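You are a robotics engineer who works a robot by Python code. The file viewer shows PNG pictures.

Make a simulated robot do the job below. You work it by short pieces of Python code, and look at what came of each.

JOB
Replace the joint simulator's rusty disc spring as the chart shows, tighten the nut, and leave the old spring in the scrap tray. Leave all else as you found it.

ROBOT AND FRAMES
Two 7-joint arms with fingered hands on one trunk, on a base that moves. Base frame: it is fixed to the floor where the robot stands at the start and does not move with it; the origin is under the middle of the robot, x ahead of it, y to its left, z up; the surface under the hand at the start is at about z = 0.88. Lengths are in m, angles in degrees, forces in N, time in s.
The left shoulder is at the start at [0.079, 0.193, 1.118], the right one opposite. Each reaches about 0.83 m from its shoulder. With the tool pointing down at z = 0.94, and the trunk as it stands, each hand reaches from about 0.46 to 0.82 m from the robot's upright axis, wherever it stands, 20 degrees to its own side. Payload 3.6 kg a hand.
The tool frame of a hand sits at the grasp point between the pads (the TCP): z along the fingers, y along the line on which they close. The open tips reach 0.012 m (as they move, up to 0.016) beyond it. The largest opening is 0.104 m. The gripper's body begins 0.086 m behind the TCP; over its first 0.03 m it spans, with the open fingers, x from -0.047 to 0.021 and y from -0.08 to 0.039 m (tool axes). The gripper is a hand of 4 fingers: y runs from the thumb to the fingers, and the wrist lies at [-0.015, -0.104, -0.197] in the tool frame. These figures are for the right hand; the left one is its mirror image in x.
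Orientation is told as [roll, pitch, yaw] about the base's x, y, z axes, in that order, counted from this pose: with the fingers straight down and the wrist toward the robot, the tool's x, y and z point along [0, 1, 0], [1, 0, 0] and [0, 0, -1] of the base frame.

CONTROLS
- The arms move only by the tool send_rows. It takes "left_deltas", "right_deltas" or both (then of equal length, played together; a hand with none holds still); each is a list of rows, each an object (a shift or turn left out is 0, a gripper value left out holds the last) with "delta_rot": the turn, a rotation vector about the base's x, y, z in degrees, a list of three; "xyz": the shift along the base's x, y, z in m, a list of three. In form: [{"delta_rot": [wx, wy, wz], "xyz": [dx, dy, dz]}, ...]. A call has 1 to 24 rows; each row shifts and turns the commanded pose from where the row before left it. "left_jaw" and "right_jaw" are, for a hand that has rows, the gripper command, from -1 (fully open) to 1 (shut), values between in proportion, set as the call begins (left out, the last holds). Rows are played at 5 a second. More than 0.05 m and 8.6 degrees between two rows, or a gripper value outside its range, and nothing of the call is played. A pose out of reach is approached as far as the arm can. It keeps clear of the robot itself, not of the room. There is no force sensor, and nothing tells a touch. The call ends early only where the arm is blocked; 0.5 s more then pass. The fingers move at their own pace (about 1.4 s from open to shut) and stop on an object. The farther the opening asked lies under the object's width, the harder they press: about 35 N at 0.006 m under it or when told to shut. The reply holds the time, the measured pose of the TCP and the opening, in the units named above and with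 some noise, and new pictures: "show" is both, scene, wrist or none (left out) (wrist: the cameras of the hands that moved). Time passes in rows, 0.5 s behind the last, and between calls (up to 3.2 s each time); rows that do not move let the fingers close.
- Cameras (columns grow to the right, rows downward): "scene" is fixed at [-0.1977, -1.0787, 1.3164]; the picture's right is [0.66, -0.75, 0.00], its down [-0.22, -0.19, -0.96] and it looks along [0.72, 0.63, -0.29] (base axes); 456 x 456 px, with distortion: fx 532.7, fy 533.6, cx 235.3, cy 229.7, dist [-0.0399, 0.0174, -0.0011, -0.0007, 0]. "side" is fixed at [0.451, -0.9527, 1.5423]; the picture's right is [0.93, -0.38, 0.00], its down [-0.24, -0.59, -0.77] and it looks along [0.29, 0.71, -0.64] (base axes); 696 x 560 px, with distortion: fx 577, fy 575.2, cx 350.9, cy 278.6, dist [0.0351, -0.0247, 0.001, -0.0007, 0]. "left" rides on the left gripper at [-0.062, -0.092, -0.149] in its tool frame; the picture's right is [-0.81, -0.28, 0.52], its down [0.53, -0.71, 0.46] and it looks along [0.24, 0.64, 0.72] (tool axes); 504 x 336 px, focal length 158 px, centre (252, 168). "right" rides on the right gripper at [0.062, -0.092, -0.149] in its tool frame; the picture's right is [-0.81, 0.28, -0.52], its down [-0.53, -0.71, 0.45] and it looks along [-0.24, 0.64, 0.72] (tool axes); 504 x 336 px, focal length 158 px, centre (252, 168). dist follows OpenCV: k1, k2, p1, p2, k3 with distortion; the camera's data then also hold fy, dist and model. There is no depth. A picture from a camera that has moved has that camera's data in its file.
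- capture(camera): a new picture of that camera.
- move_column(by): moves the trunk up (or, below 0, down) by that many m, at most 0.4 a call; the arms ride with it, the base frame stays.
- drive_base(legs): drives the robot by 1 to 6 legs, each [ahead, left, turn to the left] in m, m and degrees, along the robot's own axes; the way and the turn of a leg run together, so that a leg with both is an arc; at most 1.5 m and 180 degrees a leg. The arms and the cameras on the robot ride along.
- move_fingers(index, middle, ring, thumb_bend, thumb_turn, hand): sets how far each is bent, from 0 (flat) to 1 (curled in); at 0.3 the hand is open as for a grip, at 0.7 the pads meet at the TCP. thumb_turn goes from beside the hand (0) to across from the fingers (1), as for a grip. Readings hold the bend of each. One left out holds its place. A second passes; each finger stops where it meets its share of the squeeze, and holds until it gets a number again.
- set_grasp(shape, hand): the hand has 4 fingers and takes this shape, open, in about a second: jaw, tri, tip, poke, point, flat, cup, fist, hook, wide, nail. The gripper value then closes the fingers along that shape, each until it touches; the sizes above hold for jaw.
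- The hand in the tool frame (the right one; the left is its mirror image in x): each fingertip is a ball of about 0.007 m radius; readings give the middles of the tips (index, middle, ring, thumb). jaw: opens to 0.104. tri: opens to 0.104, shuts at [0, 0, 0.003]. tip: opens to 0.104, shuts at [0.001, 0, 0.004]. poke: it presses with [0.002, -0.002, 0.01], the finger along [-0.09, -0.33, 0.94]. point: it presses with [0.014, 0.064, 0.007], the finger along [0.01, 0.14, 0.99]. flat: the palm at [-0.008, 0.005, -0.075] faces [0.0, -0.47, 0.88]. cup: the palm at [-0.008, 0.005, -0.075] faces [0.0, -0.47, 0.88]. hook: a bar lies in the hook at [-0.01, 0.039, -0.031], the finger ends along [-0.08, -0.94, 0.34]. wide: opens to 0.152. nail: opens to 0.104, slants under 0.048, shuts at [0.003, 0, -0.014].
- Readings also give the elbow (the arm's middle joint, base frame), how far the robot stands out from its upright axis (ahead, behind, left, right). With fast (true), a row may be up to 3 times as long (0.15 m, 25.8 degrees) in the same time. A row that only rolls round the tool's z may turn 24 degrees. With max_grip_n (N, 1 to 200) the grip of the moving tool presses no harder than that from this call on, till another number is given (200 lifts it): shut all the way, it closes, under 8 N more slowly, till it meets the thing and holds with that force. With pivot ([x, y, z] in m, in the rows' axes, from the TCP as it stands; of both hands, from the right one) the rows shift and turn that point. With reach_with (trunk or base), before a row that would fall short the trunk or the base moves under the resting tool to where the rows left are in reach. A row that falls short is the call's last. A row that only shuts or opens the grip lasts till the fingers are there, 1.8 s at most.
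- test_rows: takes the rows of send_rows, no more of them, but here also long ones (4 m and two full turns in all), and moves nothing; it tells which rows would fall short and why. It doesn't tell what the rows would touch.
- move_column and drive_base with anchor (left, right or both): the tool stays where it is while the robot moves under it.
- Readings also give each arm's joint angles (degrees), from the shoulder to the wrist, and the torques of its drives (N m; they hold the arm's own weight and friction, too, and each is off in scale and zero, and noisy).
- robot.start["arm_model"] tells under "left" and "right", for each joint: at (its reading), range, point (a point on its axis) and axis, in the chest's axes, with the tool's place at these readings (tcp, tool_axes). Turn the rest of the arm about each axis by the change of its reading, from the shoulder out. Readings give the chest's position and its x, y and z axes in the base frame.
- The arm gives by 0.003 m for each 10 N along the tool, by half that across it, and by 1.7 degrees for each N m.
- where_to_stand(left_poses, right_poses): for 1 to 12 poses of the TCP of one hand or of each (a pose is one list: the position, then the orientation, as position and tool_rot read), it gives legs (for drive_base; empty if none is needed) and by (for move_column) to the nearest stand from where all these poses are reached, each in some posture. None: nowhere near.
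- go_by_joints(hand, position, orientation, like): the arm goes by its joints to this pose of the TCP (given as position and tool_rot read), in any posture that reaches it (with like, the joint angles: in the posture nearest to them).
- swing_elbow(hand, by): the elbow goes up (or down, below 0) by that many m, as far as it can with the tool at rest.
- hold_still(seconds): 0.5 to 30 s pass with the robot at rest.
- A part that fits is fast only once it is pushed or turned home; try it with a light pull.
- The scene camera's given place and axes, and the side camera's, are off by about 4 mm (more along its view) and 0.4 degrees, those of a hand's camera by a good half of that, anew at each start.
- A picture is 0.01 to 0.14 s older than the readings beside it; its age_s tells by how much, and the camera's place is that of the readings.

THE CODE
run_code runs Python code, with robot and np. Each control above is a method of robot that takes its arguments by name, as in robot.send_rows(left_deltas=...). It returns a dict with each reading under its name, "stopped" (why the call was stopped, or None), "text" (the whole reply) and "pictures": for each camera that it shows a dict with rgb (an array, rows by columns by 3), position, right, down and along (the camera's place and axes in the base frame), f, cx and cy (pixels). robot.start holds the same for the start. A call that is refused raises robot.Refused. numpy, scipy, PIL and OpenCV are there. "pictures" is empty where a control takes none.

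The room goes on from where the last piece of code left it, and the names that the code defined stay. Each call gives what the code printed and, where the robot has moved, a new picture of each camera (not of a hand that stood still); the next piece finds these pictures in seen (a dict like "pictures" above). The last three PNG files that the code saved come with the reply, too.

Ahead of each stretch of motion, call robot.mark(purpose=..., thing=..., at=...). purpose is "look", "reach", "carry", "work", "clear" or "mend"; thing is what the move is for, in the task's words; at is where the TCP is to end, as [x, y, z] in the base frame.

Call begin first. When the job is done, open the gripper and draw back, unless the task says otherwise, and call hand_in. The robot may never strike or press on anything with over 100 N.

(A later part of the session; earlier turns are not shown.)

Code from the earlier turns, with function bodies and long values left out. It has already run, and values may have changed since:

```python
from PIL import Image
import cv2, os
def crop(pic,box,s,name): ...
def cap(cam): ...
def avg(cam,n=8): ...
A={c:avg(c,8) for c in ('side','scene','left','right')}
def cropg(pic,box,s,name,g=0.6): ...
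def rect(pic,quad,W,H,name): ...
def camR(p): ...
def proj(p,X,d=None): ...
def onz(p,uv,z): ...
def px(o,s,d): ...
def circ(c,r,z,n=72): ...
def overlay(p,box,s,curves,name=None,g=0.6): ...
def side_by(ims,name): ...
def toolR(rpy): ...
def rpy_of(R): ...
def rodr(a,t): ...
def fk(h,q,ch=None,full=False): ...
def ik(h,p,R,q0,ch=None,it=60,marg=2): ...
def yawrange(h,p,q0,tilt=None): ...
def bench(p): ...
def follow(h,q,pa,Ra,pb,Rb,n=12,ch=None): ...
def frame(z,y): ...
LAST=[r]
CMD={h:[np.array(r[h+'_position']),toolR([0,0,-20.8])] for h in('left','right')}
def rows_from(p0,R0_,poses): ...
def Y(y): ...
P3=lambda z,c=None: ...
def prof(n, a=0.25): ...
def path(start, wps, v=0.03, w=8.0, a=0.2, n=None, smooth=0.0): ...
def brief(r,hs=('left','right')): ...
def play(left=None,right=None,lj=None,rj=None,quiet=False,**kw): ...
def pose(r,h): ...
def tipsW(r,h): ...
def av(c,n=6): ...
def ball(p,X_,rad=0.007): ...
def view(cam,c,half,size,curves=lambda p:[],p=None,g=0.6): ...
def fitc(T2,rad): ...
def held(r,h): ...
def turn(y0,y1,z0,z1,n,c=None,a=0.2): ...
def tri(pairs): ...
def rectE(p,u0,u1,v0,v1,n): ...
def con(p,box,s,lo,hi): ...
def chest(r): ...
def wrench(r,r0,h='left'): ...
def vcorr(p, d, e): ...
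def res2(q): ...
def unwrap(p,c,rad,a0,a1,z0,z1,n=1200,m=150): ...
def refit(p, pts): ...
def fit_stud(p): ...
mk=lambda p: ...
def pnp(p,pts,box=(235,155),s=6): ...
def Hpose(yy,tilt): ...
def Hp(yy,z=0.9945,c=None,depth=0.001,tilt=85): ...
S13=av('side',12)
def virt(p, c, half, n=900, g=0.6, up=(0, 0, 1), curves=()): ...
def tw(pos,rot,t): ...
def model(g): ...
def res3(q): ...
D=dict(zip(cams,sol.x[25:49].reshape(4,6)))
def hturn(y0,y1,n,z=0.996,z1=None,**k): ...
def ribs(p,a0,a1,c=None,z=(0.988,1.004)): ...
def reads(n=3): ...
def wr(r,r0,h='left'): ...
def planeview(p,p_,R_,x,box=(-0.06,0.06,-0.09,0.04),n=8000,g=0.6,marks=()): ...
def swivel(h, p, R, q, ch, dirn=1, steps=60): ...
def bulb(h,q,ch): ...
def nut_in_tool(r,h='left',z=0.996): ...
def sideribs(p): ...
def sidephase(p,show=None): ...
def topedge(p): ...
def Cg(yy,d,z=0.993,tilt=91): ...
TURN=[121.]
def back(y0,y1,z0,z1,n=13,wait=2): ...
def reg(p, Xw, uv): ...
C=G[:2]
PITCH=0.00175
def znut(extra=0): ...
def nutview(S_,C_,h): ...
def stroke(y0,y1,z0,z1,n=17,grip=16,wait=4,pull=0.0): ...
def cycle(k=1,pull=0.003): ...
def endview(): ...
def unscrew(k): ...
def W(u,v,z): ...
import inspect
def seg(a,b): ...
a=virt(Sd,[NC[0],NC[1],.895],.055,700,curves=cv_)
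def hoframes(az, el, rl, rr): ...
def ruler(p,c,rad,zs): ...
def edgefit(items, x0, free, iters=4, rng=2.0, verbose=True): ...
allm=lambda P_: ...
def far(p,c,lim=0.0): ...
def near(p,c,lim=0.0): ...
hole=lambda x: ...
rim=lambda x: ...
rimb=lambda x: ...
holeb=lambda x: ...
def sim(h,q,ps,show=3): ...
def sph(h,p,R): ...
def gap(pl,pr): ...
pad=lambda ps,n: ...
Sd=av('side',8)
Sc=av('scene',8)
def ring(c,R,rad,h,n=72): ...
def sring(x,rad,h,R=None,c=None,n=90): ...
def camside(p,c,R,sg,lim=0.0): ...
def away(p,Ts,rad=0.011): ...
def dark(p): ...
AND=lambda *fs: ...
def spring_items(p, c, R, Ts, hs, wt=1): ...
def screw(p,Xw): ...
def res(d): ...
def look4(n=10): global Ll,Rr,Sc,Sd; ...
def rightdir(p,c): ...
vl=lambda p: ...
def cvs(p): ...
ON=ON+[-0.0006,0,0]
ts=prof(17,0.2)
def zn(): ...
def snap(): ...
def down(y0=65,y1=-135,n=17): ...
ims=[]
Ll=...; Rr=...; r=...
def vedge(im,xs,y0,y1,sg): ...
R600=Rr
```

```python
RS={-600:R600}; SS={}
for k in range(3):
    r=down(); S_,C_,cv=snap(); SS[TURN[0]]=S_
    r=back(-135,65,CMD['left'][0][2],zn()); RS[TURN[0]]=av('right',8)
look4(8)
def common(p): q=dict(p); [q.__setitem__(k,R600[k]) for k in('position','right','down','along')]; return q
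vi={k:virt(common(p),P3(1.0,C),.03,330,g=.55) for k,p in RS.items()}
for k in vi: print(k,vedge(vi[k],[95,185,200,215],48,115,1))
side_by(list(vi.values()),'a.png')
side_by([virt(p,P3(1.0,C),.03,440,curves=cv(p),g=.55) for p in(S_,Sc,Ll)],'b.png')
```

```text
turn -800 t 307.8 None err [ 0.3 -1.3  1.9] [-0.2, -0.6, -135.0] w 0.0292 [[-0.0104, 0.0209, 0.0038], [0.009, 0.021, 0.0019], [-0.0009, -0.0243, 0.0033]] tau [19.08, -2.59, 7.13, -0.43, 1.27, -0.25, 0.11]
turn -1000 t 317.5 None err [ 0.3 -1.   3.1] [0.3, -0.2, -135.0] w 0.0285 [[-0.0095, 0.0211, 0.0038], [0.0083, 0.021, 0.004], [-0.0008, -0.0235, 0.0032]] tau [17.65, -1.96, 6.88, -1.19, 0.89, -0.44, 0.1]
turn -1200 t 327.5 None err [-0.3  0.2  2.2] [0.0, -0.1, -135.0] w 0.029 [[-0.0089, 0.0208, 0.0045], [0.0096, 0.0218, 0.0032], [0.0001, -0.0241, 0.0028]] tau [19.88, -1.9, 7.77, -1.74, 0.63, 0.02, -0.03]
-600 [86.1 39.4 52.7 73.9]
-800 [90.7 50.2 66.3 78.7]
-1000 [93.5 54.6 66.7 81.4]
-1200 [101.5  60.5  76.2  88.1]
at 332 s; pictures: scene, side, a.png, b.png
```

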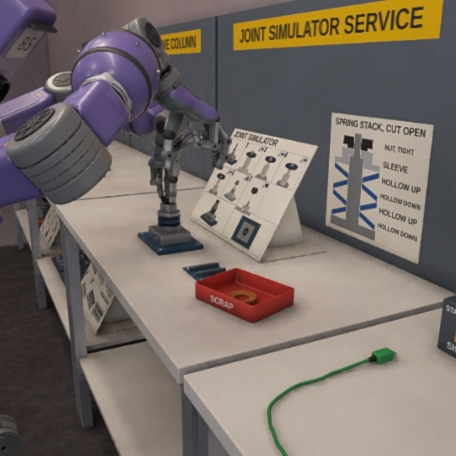

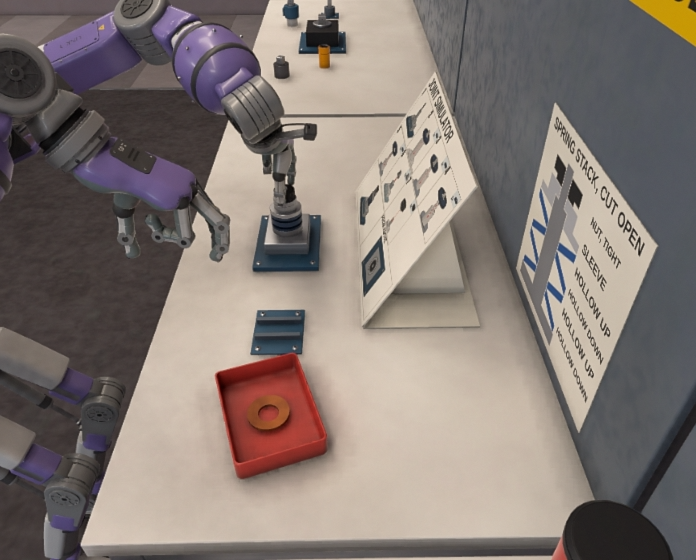

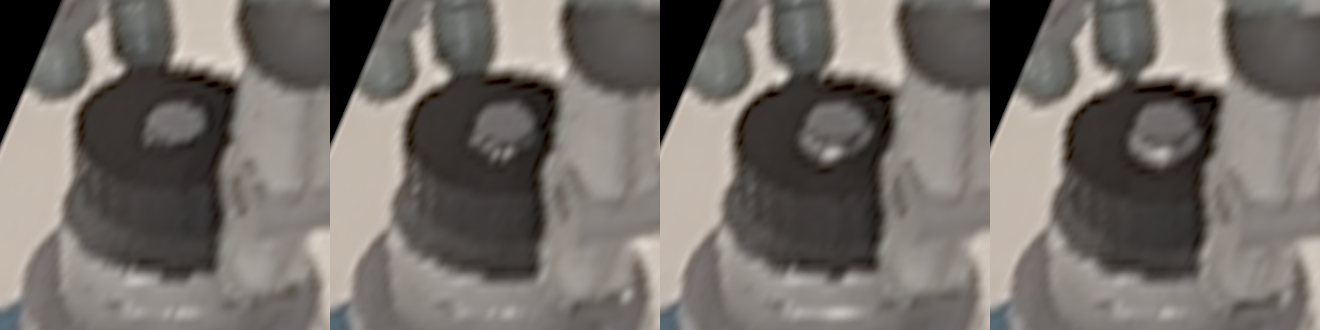

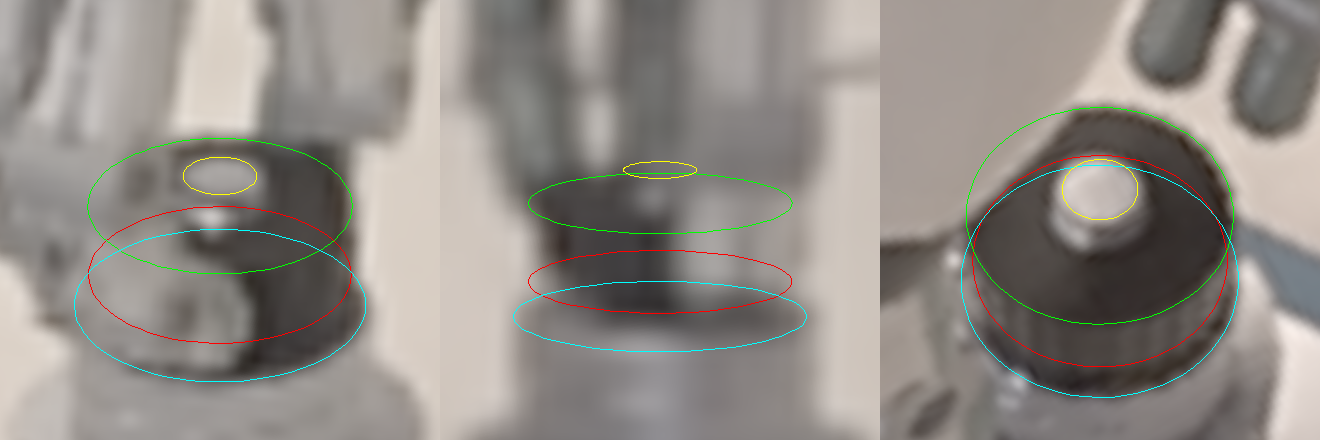

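```python
z0=zn()+0.0005
r=stroke(65,-135,z0,z0-0.001,n=17); ct=held(r,'left'); print(r['left_bend'])
S_,C_,cv=snap(); SS[TURN[0]]=S_; RS[TURN[0]]=Rr=av('right',8); Ll=av('left',8)
side_by([virt(p,P3(1.0,C),.035,440,curves=cv(p),g=.55) for p in(S_,C_,Rr)],'b.png')
side_by([virt(SS[k],P3(1.0,C),.03,330,g=.55) for k in SS],'a.png')
print(list(A.keys()) if isinstance(A,dict) else type(A))
for i,x_ in enumerate(LAST[:52]):
    print(i,x_['clock'],x_['left_shape'],x_['left_position'],x_['left_tool_rot'],x_['left_width'],x_['left_joint angles'])
```

```text
turn -1400 t 337.7 None err [0.5 0.3 3.4] [0.0, -0.3, -134.9] w 0.0299 [[-0.0098, 0.0211, 0.0037], [0.0087, 0.0209, 0.0043], [-0.0002, -0.0236, 0.0033]] tau [18.23, -1.8, 6.74, -1.31, 0.83, -0.18, 0.02]
centre in tool [-0.0008 -0.0003  0.0037] radius 0.0233 world [ 0.6789 -0.0738  0.9994]
[0.59, 0.59, 1.0, 0.57, 1.0]
['side', 'scene', 'left', 'right']
0 1.9 jaw [0.5842, -0.1034, 1.1591] [0.0, 0.0, -20.8] 0.1036 [133.1, 28.3, -56.5, 107.1, 72.9, -115.2, 68.3]
1 7.2 tri [0.6795, -0.0752, 1.0394] [0.0, -0.4, -140.3] 0.0587 [121.9, 24.3, -62.2, 51.3, 112.0, -110.6, -80.8]
2 8.5 tri [0.6784, -0.0757, 0.9987] [-0.1, -0.2, -140.0] 0.0587 [117.0, 25.9, -62.0, 55.2, 110.2, -107.2, -81.5]
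3 10.4 tri [0.6783, -0.0733, 0.9993] [-0.2, -0.2, -140.1] 0.0244 [117.0, 26.0, -62.0, 55.3, 110.3, -107.4, -81.5]
4 14.9 tri [0.6904, -0.0764, 1.0002] [-0.7, -0.3, 40.3] 0.0001 [137.0, 24.9, -97.5, 91.3, 72.3, -109.7, 121.4]
5 19.7 tri [0.6789, -0.0746, 0.9952] [0.1, 0.0, -110.1] 0.0599 [124.4, 40.5, -79.8, 75.6, 118.6, -79.6, -53.7]
6 21.8 tri [0.6803, -0.0749, 0.9953] [0.3, -0.2, -110.0] 0.0252 [124.3, 40.6, -79.8, 75.8, 118.6, -79.4, -53.6]
7 23.7 tri [0.6809, -0.0748, 0.9952] [0.1, -0.3, -90.4] 0.0236 [126.5, 46.5, -83.3, 87.3, 111.0, -67.4, -30.5]
8 24.8 tri [0.6906, -0.0732, 0.9941] [0.7, -0.4, -82.5] 0.021 [127.4, 47.9, -84.5, 90.1, 105.9, -64.1, -20.9]
9 31.6 fingers [0.678, -0.0746, 0.9965] [0.1, 0.1, -83.2] 0.0535 [127.6, 48.1, -84.6, 91.6, 106.2, -64.7, -20.0]
10 33.8 fingers [0.675, -0.0728, 0.9992] [-0.1, 0.1, -75.0] 0.0278 [129.9, 49.6, -87.1, 96.0, 101.3, -62.0, -8.0]
11 41.4 tri [0.6426, -0.0369, 0.9997] [85.2, -0.3, -135.0] 0.0654 [60.2, 75.2, -38.1, 121.4, 155.9, -21.8, -169.2]
12 44.0 tip [0.6772, -0.0745, 0.9965] [85.1, 0.0, -145.9] 0.0558 [69.2, 57.9, -36.7, 102.8, 139.7, -43.9, -157.6]
13 45.5 tip [0.678, -0.0766, 0.9985] [85.2, -0.1, -145.8] 0.033 [69.3, 57.8, -36.7, 102.8, 139.7, -43.9, -157.5]
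14 46.7 tip [0.6772, -0.0755, 0.9973] [84.9, 0.0, -136.5] 0.0265 [65.2, 60.7, -36.0, 111.7, 131.0, -29.4, -148.6]
15 49.9 tip [0.6819, -0.0791, 0.9972] [85.3, 0.2, -124.2] 0.0267 [86.9, 69.3, -67.2, 121.0, 105.8, -1.6, -118.2]
16 53.2 tip [0.6787, -0.0748, 0.9968] [85.3, 0.1, -159.9] 0.0593 [70.7, 45.1, -25.5, 87.7, 133.5, -71.6, -156.8]
17 55.1 tip [0.6803, -0.0744, 0.9964] [85.3, -0.1, -159.8] 0.0275 [70.8, 45.1, -25.6, 87.6, 133.4, -71.5, -156.7]
18 57.1 tip [0.6796, -0.0755, 0.9958] [85.1, -0.1, -153.1] 0.0272 [66.1, 47.6, -23.8, 95.1, 131.0, -61.9, -153.3]
19 58.7 tip [0.6804, -0.073, 0.9971] [84.9, -0.2, -161.6] 0.0278 [72.0, 43.9, -25.4, 85.2, 133.2, -74.9, -156.9]
20 60.8 tip [0.6783, -0.0693, 0.9974] [84.9, -0.3, -160.0] 0.0405 [70.1, 45.1, -24.5, 87.9, 133.0, -72.5, -155.9]
21 63.5 tip [0.678, -0.0695, 0.9978] [84.8, -0.2, -159.9] 0.0275 [70.3, 45.1, -24.5, 87.8, 133.0, -72.6, -155.9]
22 64.5 tip [0.6778, -0.069, 0.9973] [85.0, -0.2, -160.1] 0.0267 [70.0, 45.2, -24.3, 87.9, 133.1, -72.6, -156.0]
23 65.0 tip [0.6769, -0.068, 0.9971] [84.8, -0.1, -159.9] 0.0265 [69.6, 45.5, -23.9, 88.3, 133.2, -72.5, -155.9]
24 65.7 tip [0.6719, -0.0519, 0.9991] [84.9, -0.3, -159.9] 0.0216 [68.1, 47.1, -22.7, 89.6, 134.2, -72.9, -155.9]
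25 68.6 tip [0.6811, -0.0818, 0.9979] [98.8, -0.2, -161.8] 0.0627 [64.9, 31.9, -12.1, 80.9, 129.8, -80.9, -167.0]
26 69.5 tip [0.6806, -0.0824, 0.994] [95.2, 0.1, -162.1] 0.0625 [66.1, 33.4, -13.4, 81.7, 128.4, -80.6, -163.5]
27 74.2 tip [0.6835, -0.0884, 0.9939] [95.3, 0.3, -161.5] 0.0221 [67.8, 36.5, -19.3, 81.6, 132.8, -76.4, -166.3]
28 75.3 tip [0.6811, -0.0916, 0.9976] [95.4, 0.4, -161.4] 0.0201 [66.9, 33.6, -16.0, 82.0, 129.1, -77.8, -164.6]
29 77.3 tip [0.688, -0.093, 0.997] [94.0, 0.3, -142.0] 0.0187 [55.4, 36.9, -12.8, 101.3, 117.3, -52.3, -153.9]
30 78.0 tip [0.6884, -0.09, 0.9967] [93.9, 0.2, -141.9] 0.0183 [55.0, 38.2, -12.9, 102.3, 118.1, -51.5, -153.8]
31 79.5 tip [0.6798, -0.0746, 0.9983] [85.0, -0.1, -140.7] 0.0636 [56.3, 45.6, -14.9, 107.5, 114.7, -49.6, -139.6]
32 81.0 tip [0.6773, -0.0713, 0.997] [85.0, -0.2, -162.0] 0.0531 [69.6, 39.9, -18.9, 85.1, 128.0, -78.8, -154.0]
33 82.7 tip [0.6791, -0.0725, 0.9965] [84.9, -0.3, -161.7] 0.0285 [69.6, 39.9, -18.9, 85.1, 127.9, -78.6, -153.9]
34 83.8 tip [0.6791, -0.0726, 0.9972] [84.9, -0.1, -155.7] 0.0281 [65.0, 41.7, -16.9, 92.4, 125.2, -70.2, -150.6]
35 87.2 tip [0.68, -0.0813, 0.9936] [90.8, -0.2, 180.0] 0.0568 [82.7, 29.4, -22.7, 58.1, 130.9, -104.1, -167.1]
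36 90.9 tip [0.6796, -0.091, 0.9939] [91.2, 0.0, -179.8] 0.0235 [83.2, 27.8, -22.8, 57.4, 129.8, -103.3, -167.4]
37 91.9 tip [0.6782, -0.0911, 0.9943] [91.6, 0.2, -173.7] 0.0227 [78.1, 31.2, -22.1, 66.8, 130.9, -94.0, -165.6]
38 94.0 tip [0.6876, -0.0894, 0.9949] [91.7, 0.3, -140.7] 0.0219 [55.9, 40.0, -14.9, 103.3, 116.6, -49.1, -150.2]
39 94.8 tip [0.6884, -0.0871, 0.9946] [91.5, -0.1, -140.4] 0.0219 [54.9, 40.5, -14.1, 104.5, 116.5, -48.6, -149.4]
40 96.9 tip [0.6794, -0.0719, 0.9979] [85.1, -0.2, -161.8] 0.0547 [69.7, 40.2, -19.2, 85.2, 128.2, -78.4, -154.2]
41 98.8 tip [0.6807, -0.0732, 0.9956] [85.1, -0.2, -161.8] 0.0291 [69.7, 40.1, -19.2, 85.1, 128.1, -78.3, -154.3]
42 100.1 tip [0.6804, -0.0732, 0.9956] [85.0, 0.2, -155.1] 0.0277 [64.8, 42.1, -17.1, 92.9, 125.2, -69.3, -150.8]
43 101.3 tip [0.6783, -0.0723, 0.9952] [84.9, 0.1, -139.9] 0.0281 [55.8, 47.3, -16.0, 108.3, 115.5, -47.5, -140.1]
44 104.6 tip [0.6797, -0.0714, 0.9953] [84.9, -0.1, 179.8] 0.055 [84.6, 32.0, -24.8, 60.4, 129.9, -104.2, -162.3]
45 106.5 tip [0.6799, -0.0718, 0.9962] [84.8, -0.1, 180.0] 0.0285 [84.6, 32.0, -24.8, 60.4, 129.8, -104.1, -162.2]
46 109.0 tip [0.6781, -0.0722, 0.9958] [84.8, 0.1, -139.9] 0.0286 [55.9, 48.0, -16.3, 108.7, 116.2, -46.9, -140.1]
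47 114.0 tip [0.6795, -0.0744, 1.0451] [-0.2, -0.2, -135.2] 0.0602 [123.1, 25.7, -62.2, 53.2, 112.7, -108.5, -75.3]
48 116.4 tri [0.6782, -0.075, 0.9995] [-0.2, -0.2, -135.2] 0.049 [117.5, 27.7, -61.8, 58.2, 110.8, -104.6, -76.0]
49 122.1 tri [0.6782, -0.0764, 1.0011] [-0.2, 0.0, 64.9] 0.0309 [141.0, 17.1, -104.6, 78.8, 86.8, -115.0, 140.1]
50 126.4 tri [0.6775, -0.0764, 1.0016] [0.2, -0.2, -135.0] 0.052 [126.3, 30.7, -82.9, 58.5, 125.9, -95.6, -80.7]
51 131.7 tri [0.6782, -0.0751, 1.0017] [-0.2, 0.0, 65.4] 0.03 [146.6, 14.9, -114.5, 78.4, 94.6, -108.2, 140.2]
at 338 s; pictures: scene, left, side, b.png, a.png
```

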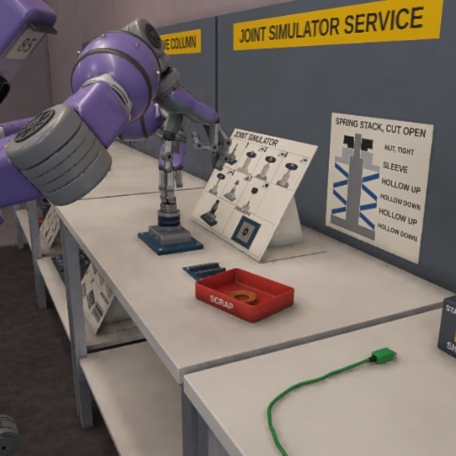

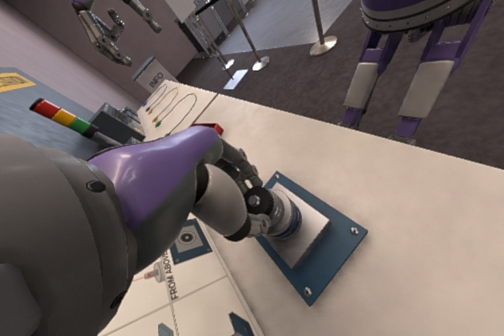

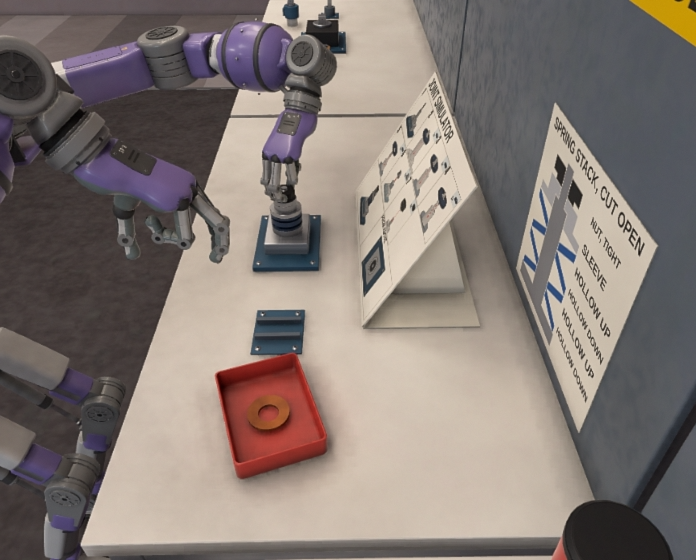

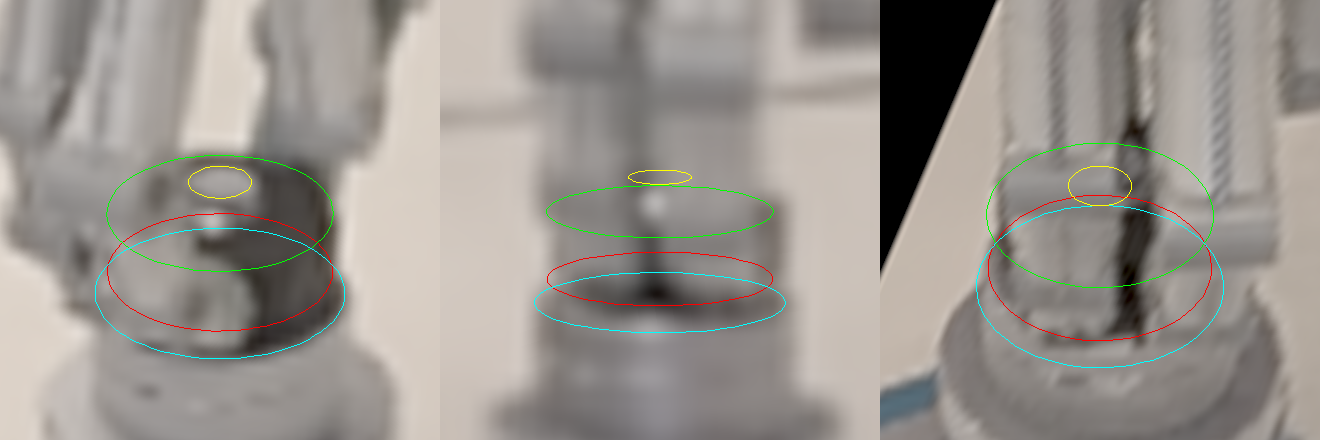

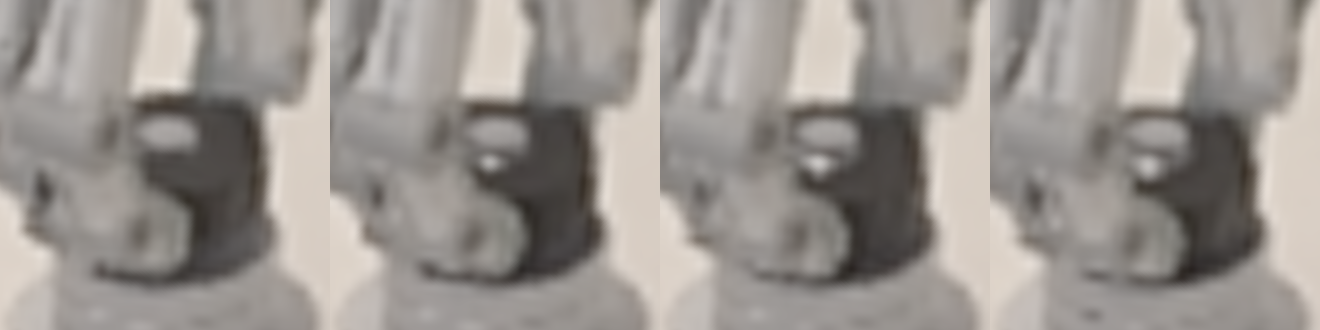

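```python
def col(p,x,y0=179,y1=192): return p['f32'][y0:y1,x].mean(1).round(0)
SA=dict(A['side']); SA['corr']=D['side']
print(proj(SA,P3(1.0015,C)+0.018*np.array([0.25,0.97,0])))
for nm,p in [('tight',SA),('S13',S13)]+[(k,SS[k]) for k in SS]:
    f=p['f32'].mean(2); out=[]
    for x in(282,283,284,285):
        c=f[178:186,x]; hi=c[:2].mean(); out.append(178+((c-75*hi/200)/(hi-75*hi/200)).clip(0,1.2).sum())
    print(nm,np.round(out,2),col(p,283,177,190))
side_by([cropg(p,(268,172,306,212),10,None,.55) for p in(SA,S13,SS[-1200],SS[-1400])],'a.png')
```

```text
[[283.5495 184.8901]]
tight [184.79 184.63 184.61 184.66] [195. 195. 195. 196. 197. 197. 199. 140.  62. 132. 147. 122.  85.]
S13 [184.84 184.64 184.59 184.59] [180. 180. 180. 181. 182. 182. 185. 130.  57. 124. 138. 115.  82.]
-800 [183.3  183.13 183.11 182.16] [180. 180. 180. 181. 185. 188.  66.  22.  41. 105. 115.  98.  43.]
-1000 [183.85 183.87 183.82 183.53] [178. 178. 178. 180. 182. 185. 152.  48.  36. 103. 111.  93.  61.]
-1200 [184.25 184.37 184.28 183.86] [176. 176. 177. 179. 182. 185. 178.  88.  40. 105. 115.  95.  66.]
-1400 [184.61 184.62 184.64 184.46] [177. 176. 176. 178. 178. 179. 182. 122.  47. 106. 115.  95.  61.]
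at 338 s; pictures: a.png
```

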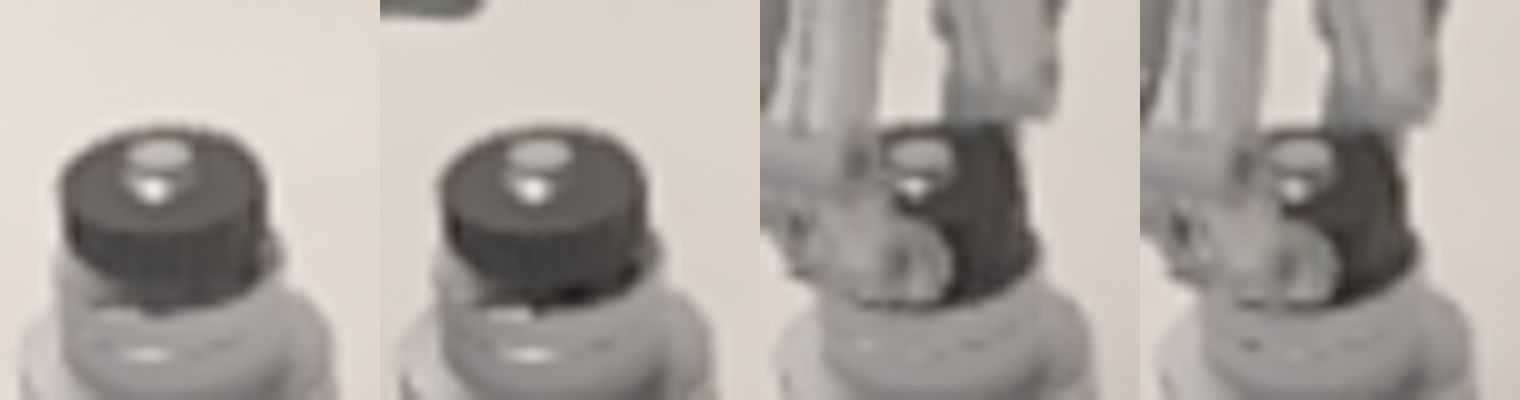

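```python
La=av('left',24); Sa=av('side',24); ra=r; z_=CMD['left'][0][2]+0.001
r=play(left=turn(-135,-156,CMD['left'][0][2],z_,5,a=0.3),max_grip_n=16); TURN[0]-=21
Lb=av('left',24); Sb=av('side',24)
side_by([cropg(p,(238,180,284,226),14,None,.4) for p in(La,Lb)],'a.png')
```

```text
t 339.6 stopped None
left [0.6792, -0.0746, 1.0035] [0.2, 0.2, -155.8] w 0.0299 err mm [0.5 0.3 2.8]
  tips [[-0.0098, 0.0211, 0.0037], [0.0087, 0.0209, 0.0043], [0.0253, -0.0039, -0.0647], [-0.0002, -0.0236, 0.0033]] bend [0.59, 0.59, 1.0, 0.57, 1.0]
  q [128.0, 20.9, -91.0, 43.7, 129.3, -107.8, -104.5] tau [21.86, -0.8, 6.82, -1.72, 0.86, -0.59, 0.13]
at 340 s; pictures: scene, left, side, a.png
```

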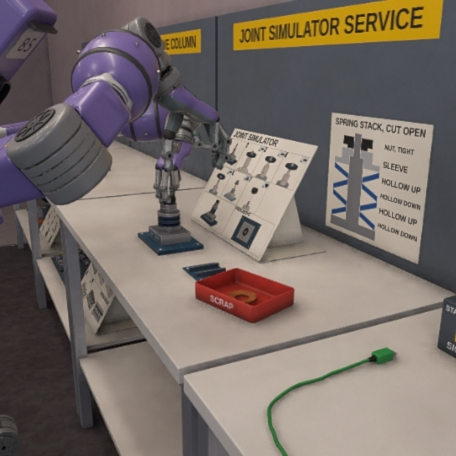

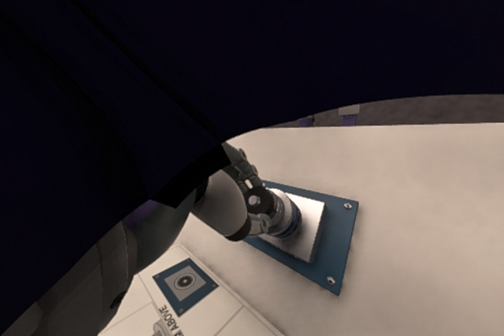

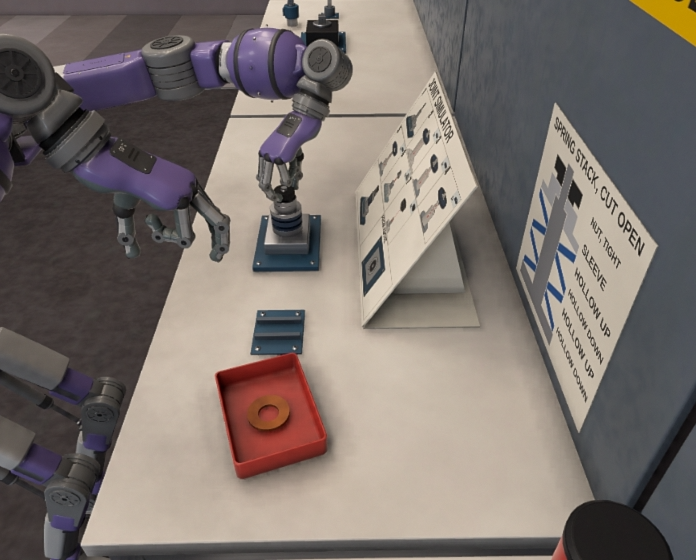

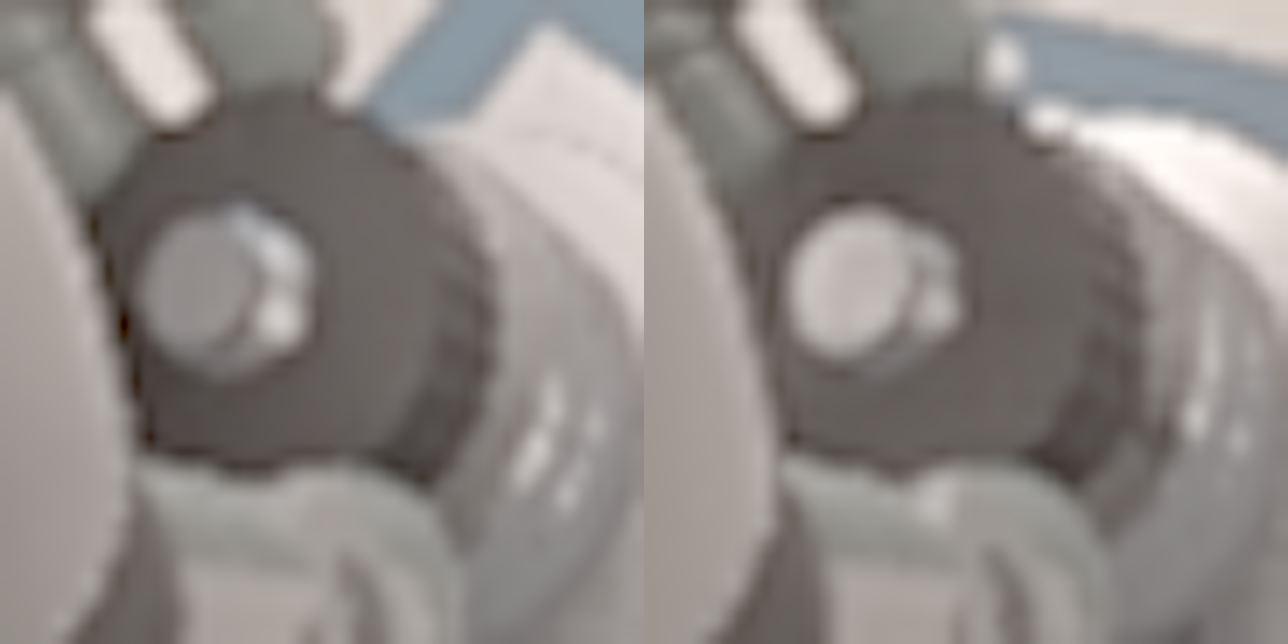

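```python
def handribs(p,r_):
    # rib phase in the hand's frame, from the left camera
    pT,RT=pose(r_,'left'); q=dict(p); 
    # centre from the stud's top as seen (tool frame fixed guess), ribs on the side facing the camera
    c=np.array([-0.0006,-0.0008]); an=np.linspace(-175,-95,320); out=[]
    for zt in np.linspace(.0035,.0095,8):
        P_=np.stack([c[0]+.018*np.cos(np.radians(an)),c[1]+.018*np.sin(np.radians(an)),np.full(len(an),zt)],1)
        Rc=camR(p); 
        uv=(proj(q,P_@RT.T+pT)-.5).astype(np.float32); out.append(cv2.remap(p['f32'].mean(2),uv[None,:,0],uv[None,:,1],cv2.INTER_CUBIC)[0])
    s=np.mean(out,0); s=s/cv2.GaussianBlur(s[None],(0,0),30)[0]-1
    z=np.sum(s*np.exp(1j*an*2*np.pi/13.85)*np.hanning(len(an))); return round(abs(z)/len(an),4),round(np.angle(z)/2/np.pi*13.85,1),np.array(out)
a_,b_=handribs(La,ra),handribs(Lb,r); print(a_[:2],b_[:2])
Image.fromarray(np.clip(np.vstack([cv2.resize(x_[2]/x_[2].mean(),(1280,160)) for x_ in(a_,b_)])*128,0,255).astype(np.uint8)).save('a.png')
def topz(p):
    f=p['f32'].mean(2); out=[]
    for x in(282,283,284,285):
        c=f[178:186,x]; hi=c[:2].mean(); out.append(178+((c-75*hi/200)/(hi-75*hi/200)).clip(0,1.2).sum())
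    return np.round(out,2)
print(topz(SA),topz(Sa),topz(Sb)); print(wr(r,ra))
side_by([cropg(p,(268,172,306,212),12,None,.55) for p in(SA,Sa,Sb)],'b.png')
```

```text
(np.float64(0.0271), np.float64(1.5)) (np.float64(0.0335), np.float64(2.6))
[184.79 184.63 184.61 184.66] [184.61 184.61 184.65 184.46] [183.18 182.92 183.91 184.65]
dtau [ 3.63  1.    0.08 -0.41  0.03 -0.41  0.11] F [1.3 1.9 5.9] M [ 0.08 -0.05  0.01] sd Mz 0.08
[ 1.2541  1.9102  5.921   0.0758 -0.053   0.0094]
at 340 s; pictures: a.png, b.png
```

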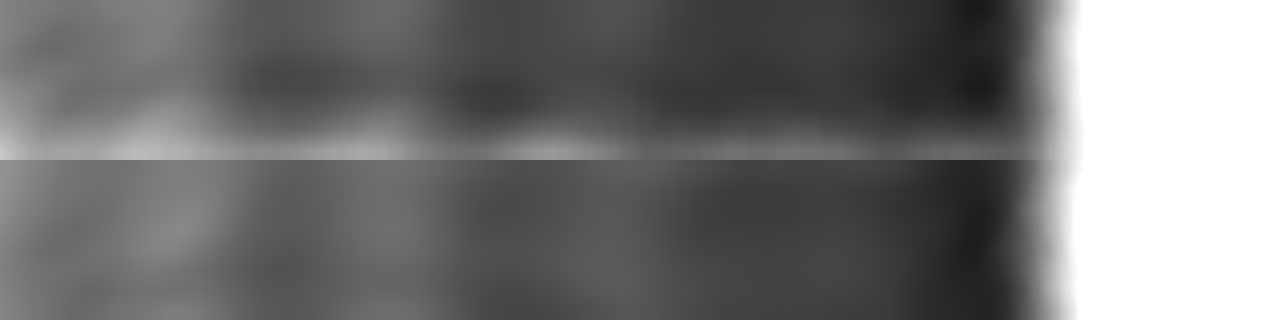

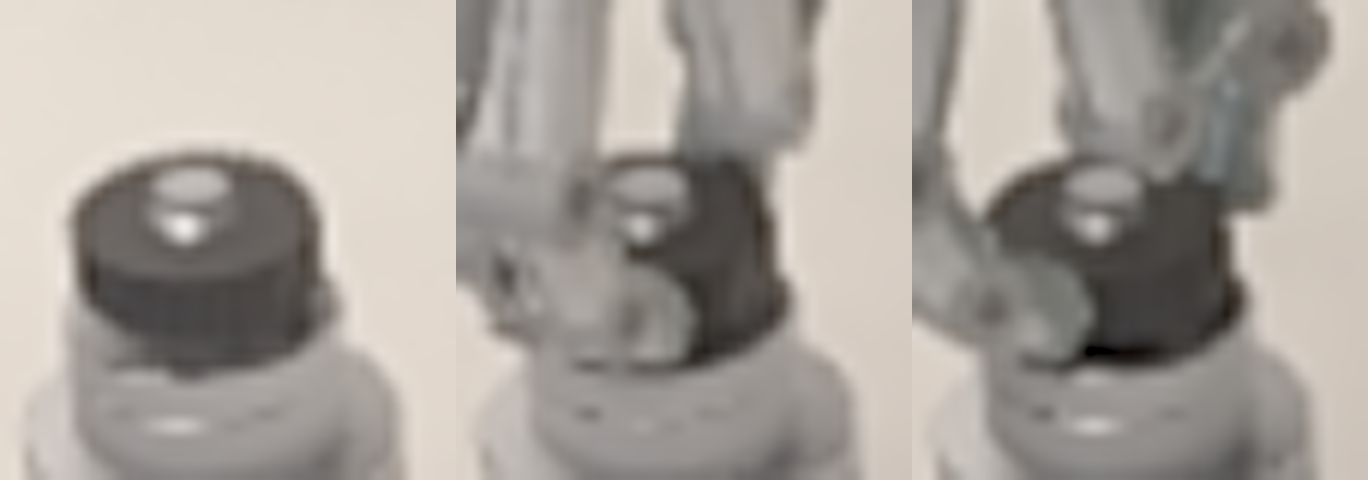

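```python
print(topedge(SA),topedge(Sb))
ZG=1.0
r=back(-156,0,CMD['left'][0][2],ZG,n=11); Sq=av('side',24); print(topedge(Sq),topz(Sq),sidephase(Sq) if isinstance(a,np.ndarray) else 'a lost')
r=stroke(0,-114,ZG,ZG-0.0003,n=11); ra=r; La=av('left',24); Sa=av('side',24)
print(handribs(La,ra)[:2],topz(Sa))
side_by([cropg(p,(268,172,306,212),12,None,.55) for p in(SA,Sq,Sa)],'b.png'); cropg(La,(228,170,294,236),10,'a.png',.4)
```

```text
[186.2  185.86 185.38 184.86] [186.12 185.77 185.54 185.8 ]
[186.19 185.74 185.4  185.1 ] [184.67 184.54 184.6  184.53] a lost
turn -1535 t 348.4 None err [0.5 0.3 2.9] [0.1, -0.1, -113.5] w 0.0292 [[-0.0086, 0.0208, 0.0037], [0.0106, 0.021, 0.0043], [-0.0036, -0.0245, 0.0029]] tau [17.55, -2.23, 8.29, -1.28, 0.92, -0.26, -0.08]
(np.float64(0.0319), np.float64(4.3)) [185.56 185.8  186.39 185.83]
at 348 s; pictures: scene, left, side, b.png, a.png
```

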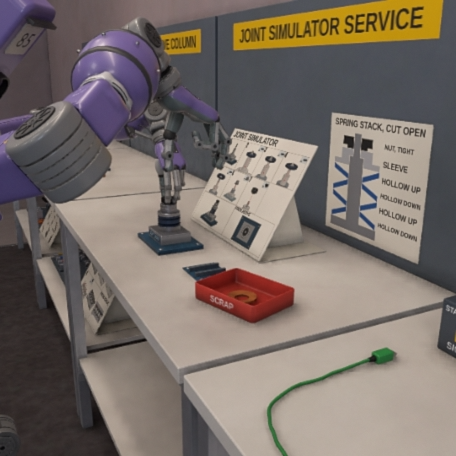

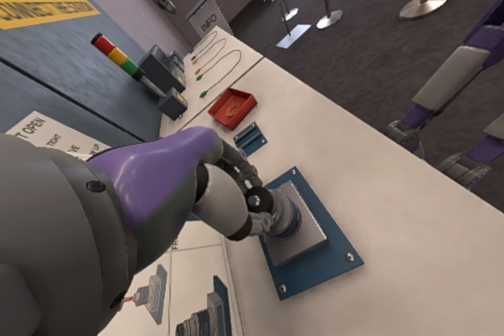

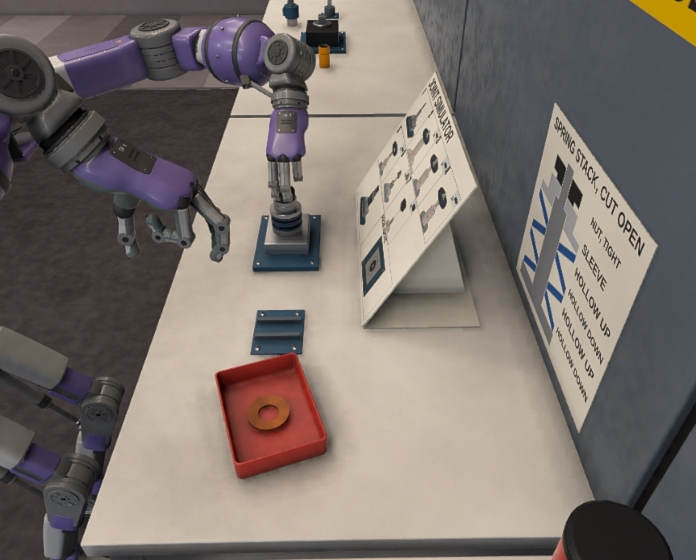

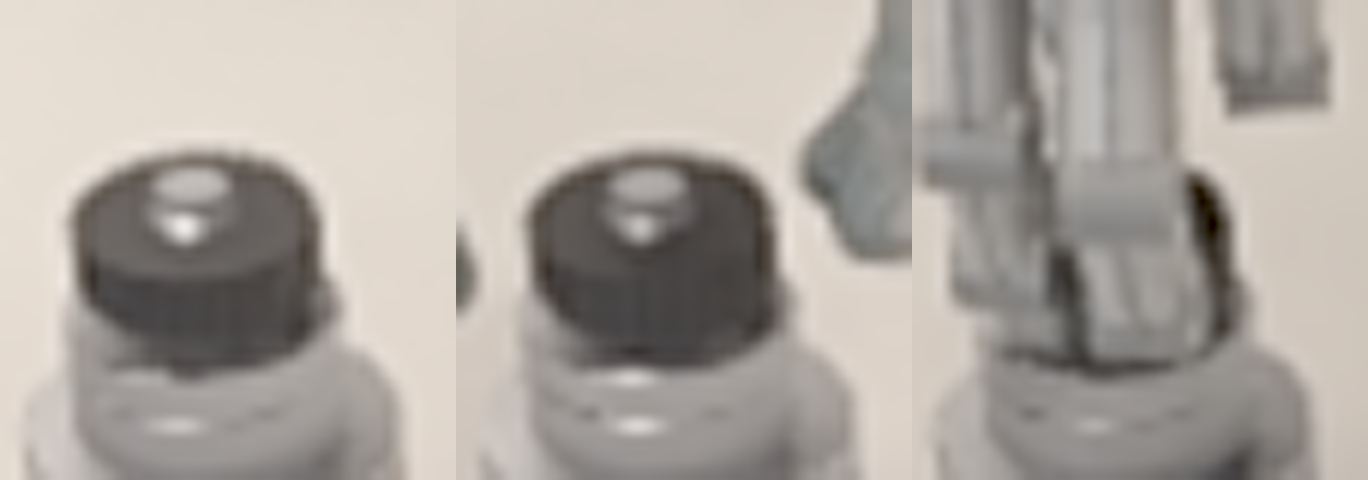

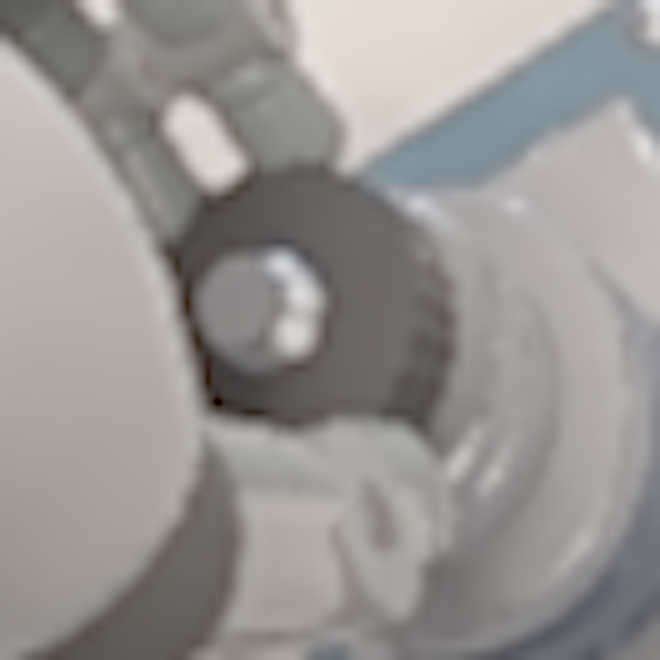

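```python
def sidephase(p):
    an=np.linspace(-175,-45,520); pp=dict(p); pp['corr']=D['side']; s=sideribs(pp); s=s/cv2.GaussianBlur(s[None],(0,0),30)[0]
    m=(an>-135)&(an<-80); z=np.sum(((s-1)*np.exp(1j*an*2*np.pi/13.85))[m]*np.hanning(m.sum()))
    return round(float(abs(z)/m.sum()),4),round(float(np.angle(z)/2/np.pi*13.85),1)
print('tight',sidephase(SA),sidephase(S13),'at -1421',sidephase(Sq))
r=play(left=turn(-114,-135,CMD['left'][0][2],CMD['left'][0][2]+0.0005,5,a=0.3),max_grip_n=16); TURN[0]-=21
Lb=av('left',24); Sb=av('side',24)
a_,b_=handribs(La,ra),handribs(Lb,r); print(a_[:2],b_[:2],topz(Sb))
Image.fromarray(np.clip(np.vstack([cv2.resize(x_[2]/x_[2].mean(),(1280,160)) for x_ in(a_,b_)])*160,0,255).astype(np.uint8)).save('b.png')
side_by([cropg(p,(238,180,284,226),14,None,.4) for p in(La,Lb)],'a.png')
```

```text
tight (0.0074, 2.1) (0.0077, 2.7) at -1421 (0.0109, 6.4)
t 349.7 stopped None
left [0.6792, -0.0745, 1.0029] [0.0, 0.0, -134.3] w 0.0275 err mm [0.5 0.4 2.7]
  tips [[-0.0086, 0.0208, 0.0037], [0.0083, 0.0213, 0.0037], [0.0253, -0.0045, -0.0656], [-0.0006, -0.0238, 0.0031]] bend [0.59, 0.59, 1.0, 0.58, 1.0]
  q [125.4, 31.0, -87.4, 58.9, 128.0, -92.5, -82.2] tau [18.86, -0.99, 7.46, -1.06, 0.58, -0.42, -0.12]
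(np.float64(0.0319), np.float64(4.3)) (np.float64(0.022), np.float64(-3.8)) [184.89 184.79 184.75 182.99]
at 350 s; pictures: scene, left, side, b.png, a.png
```

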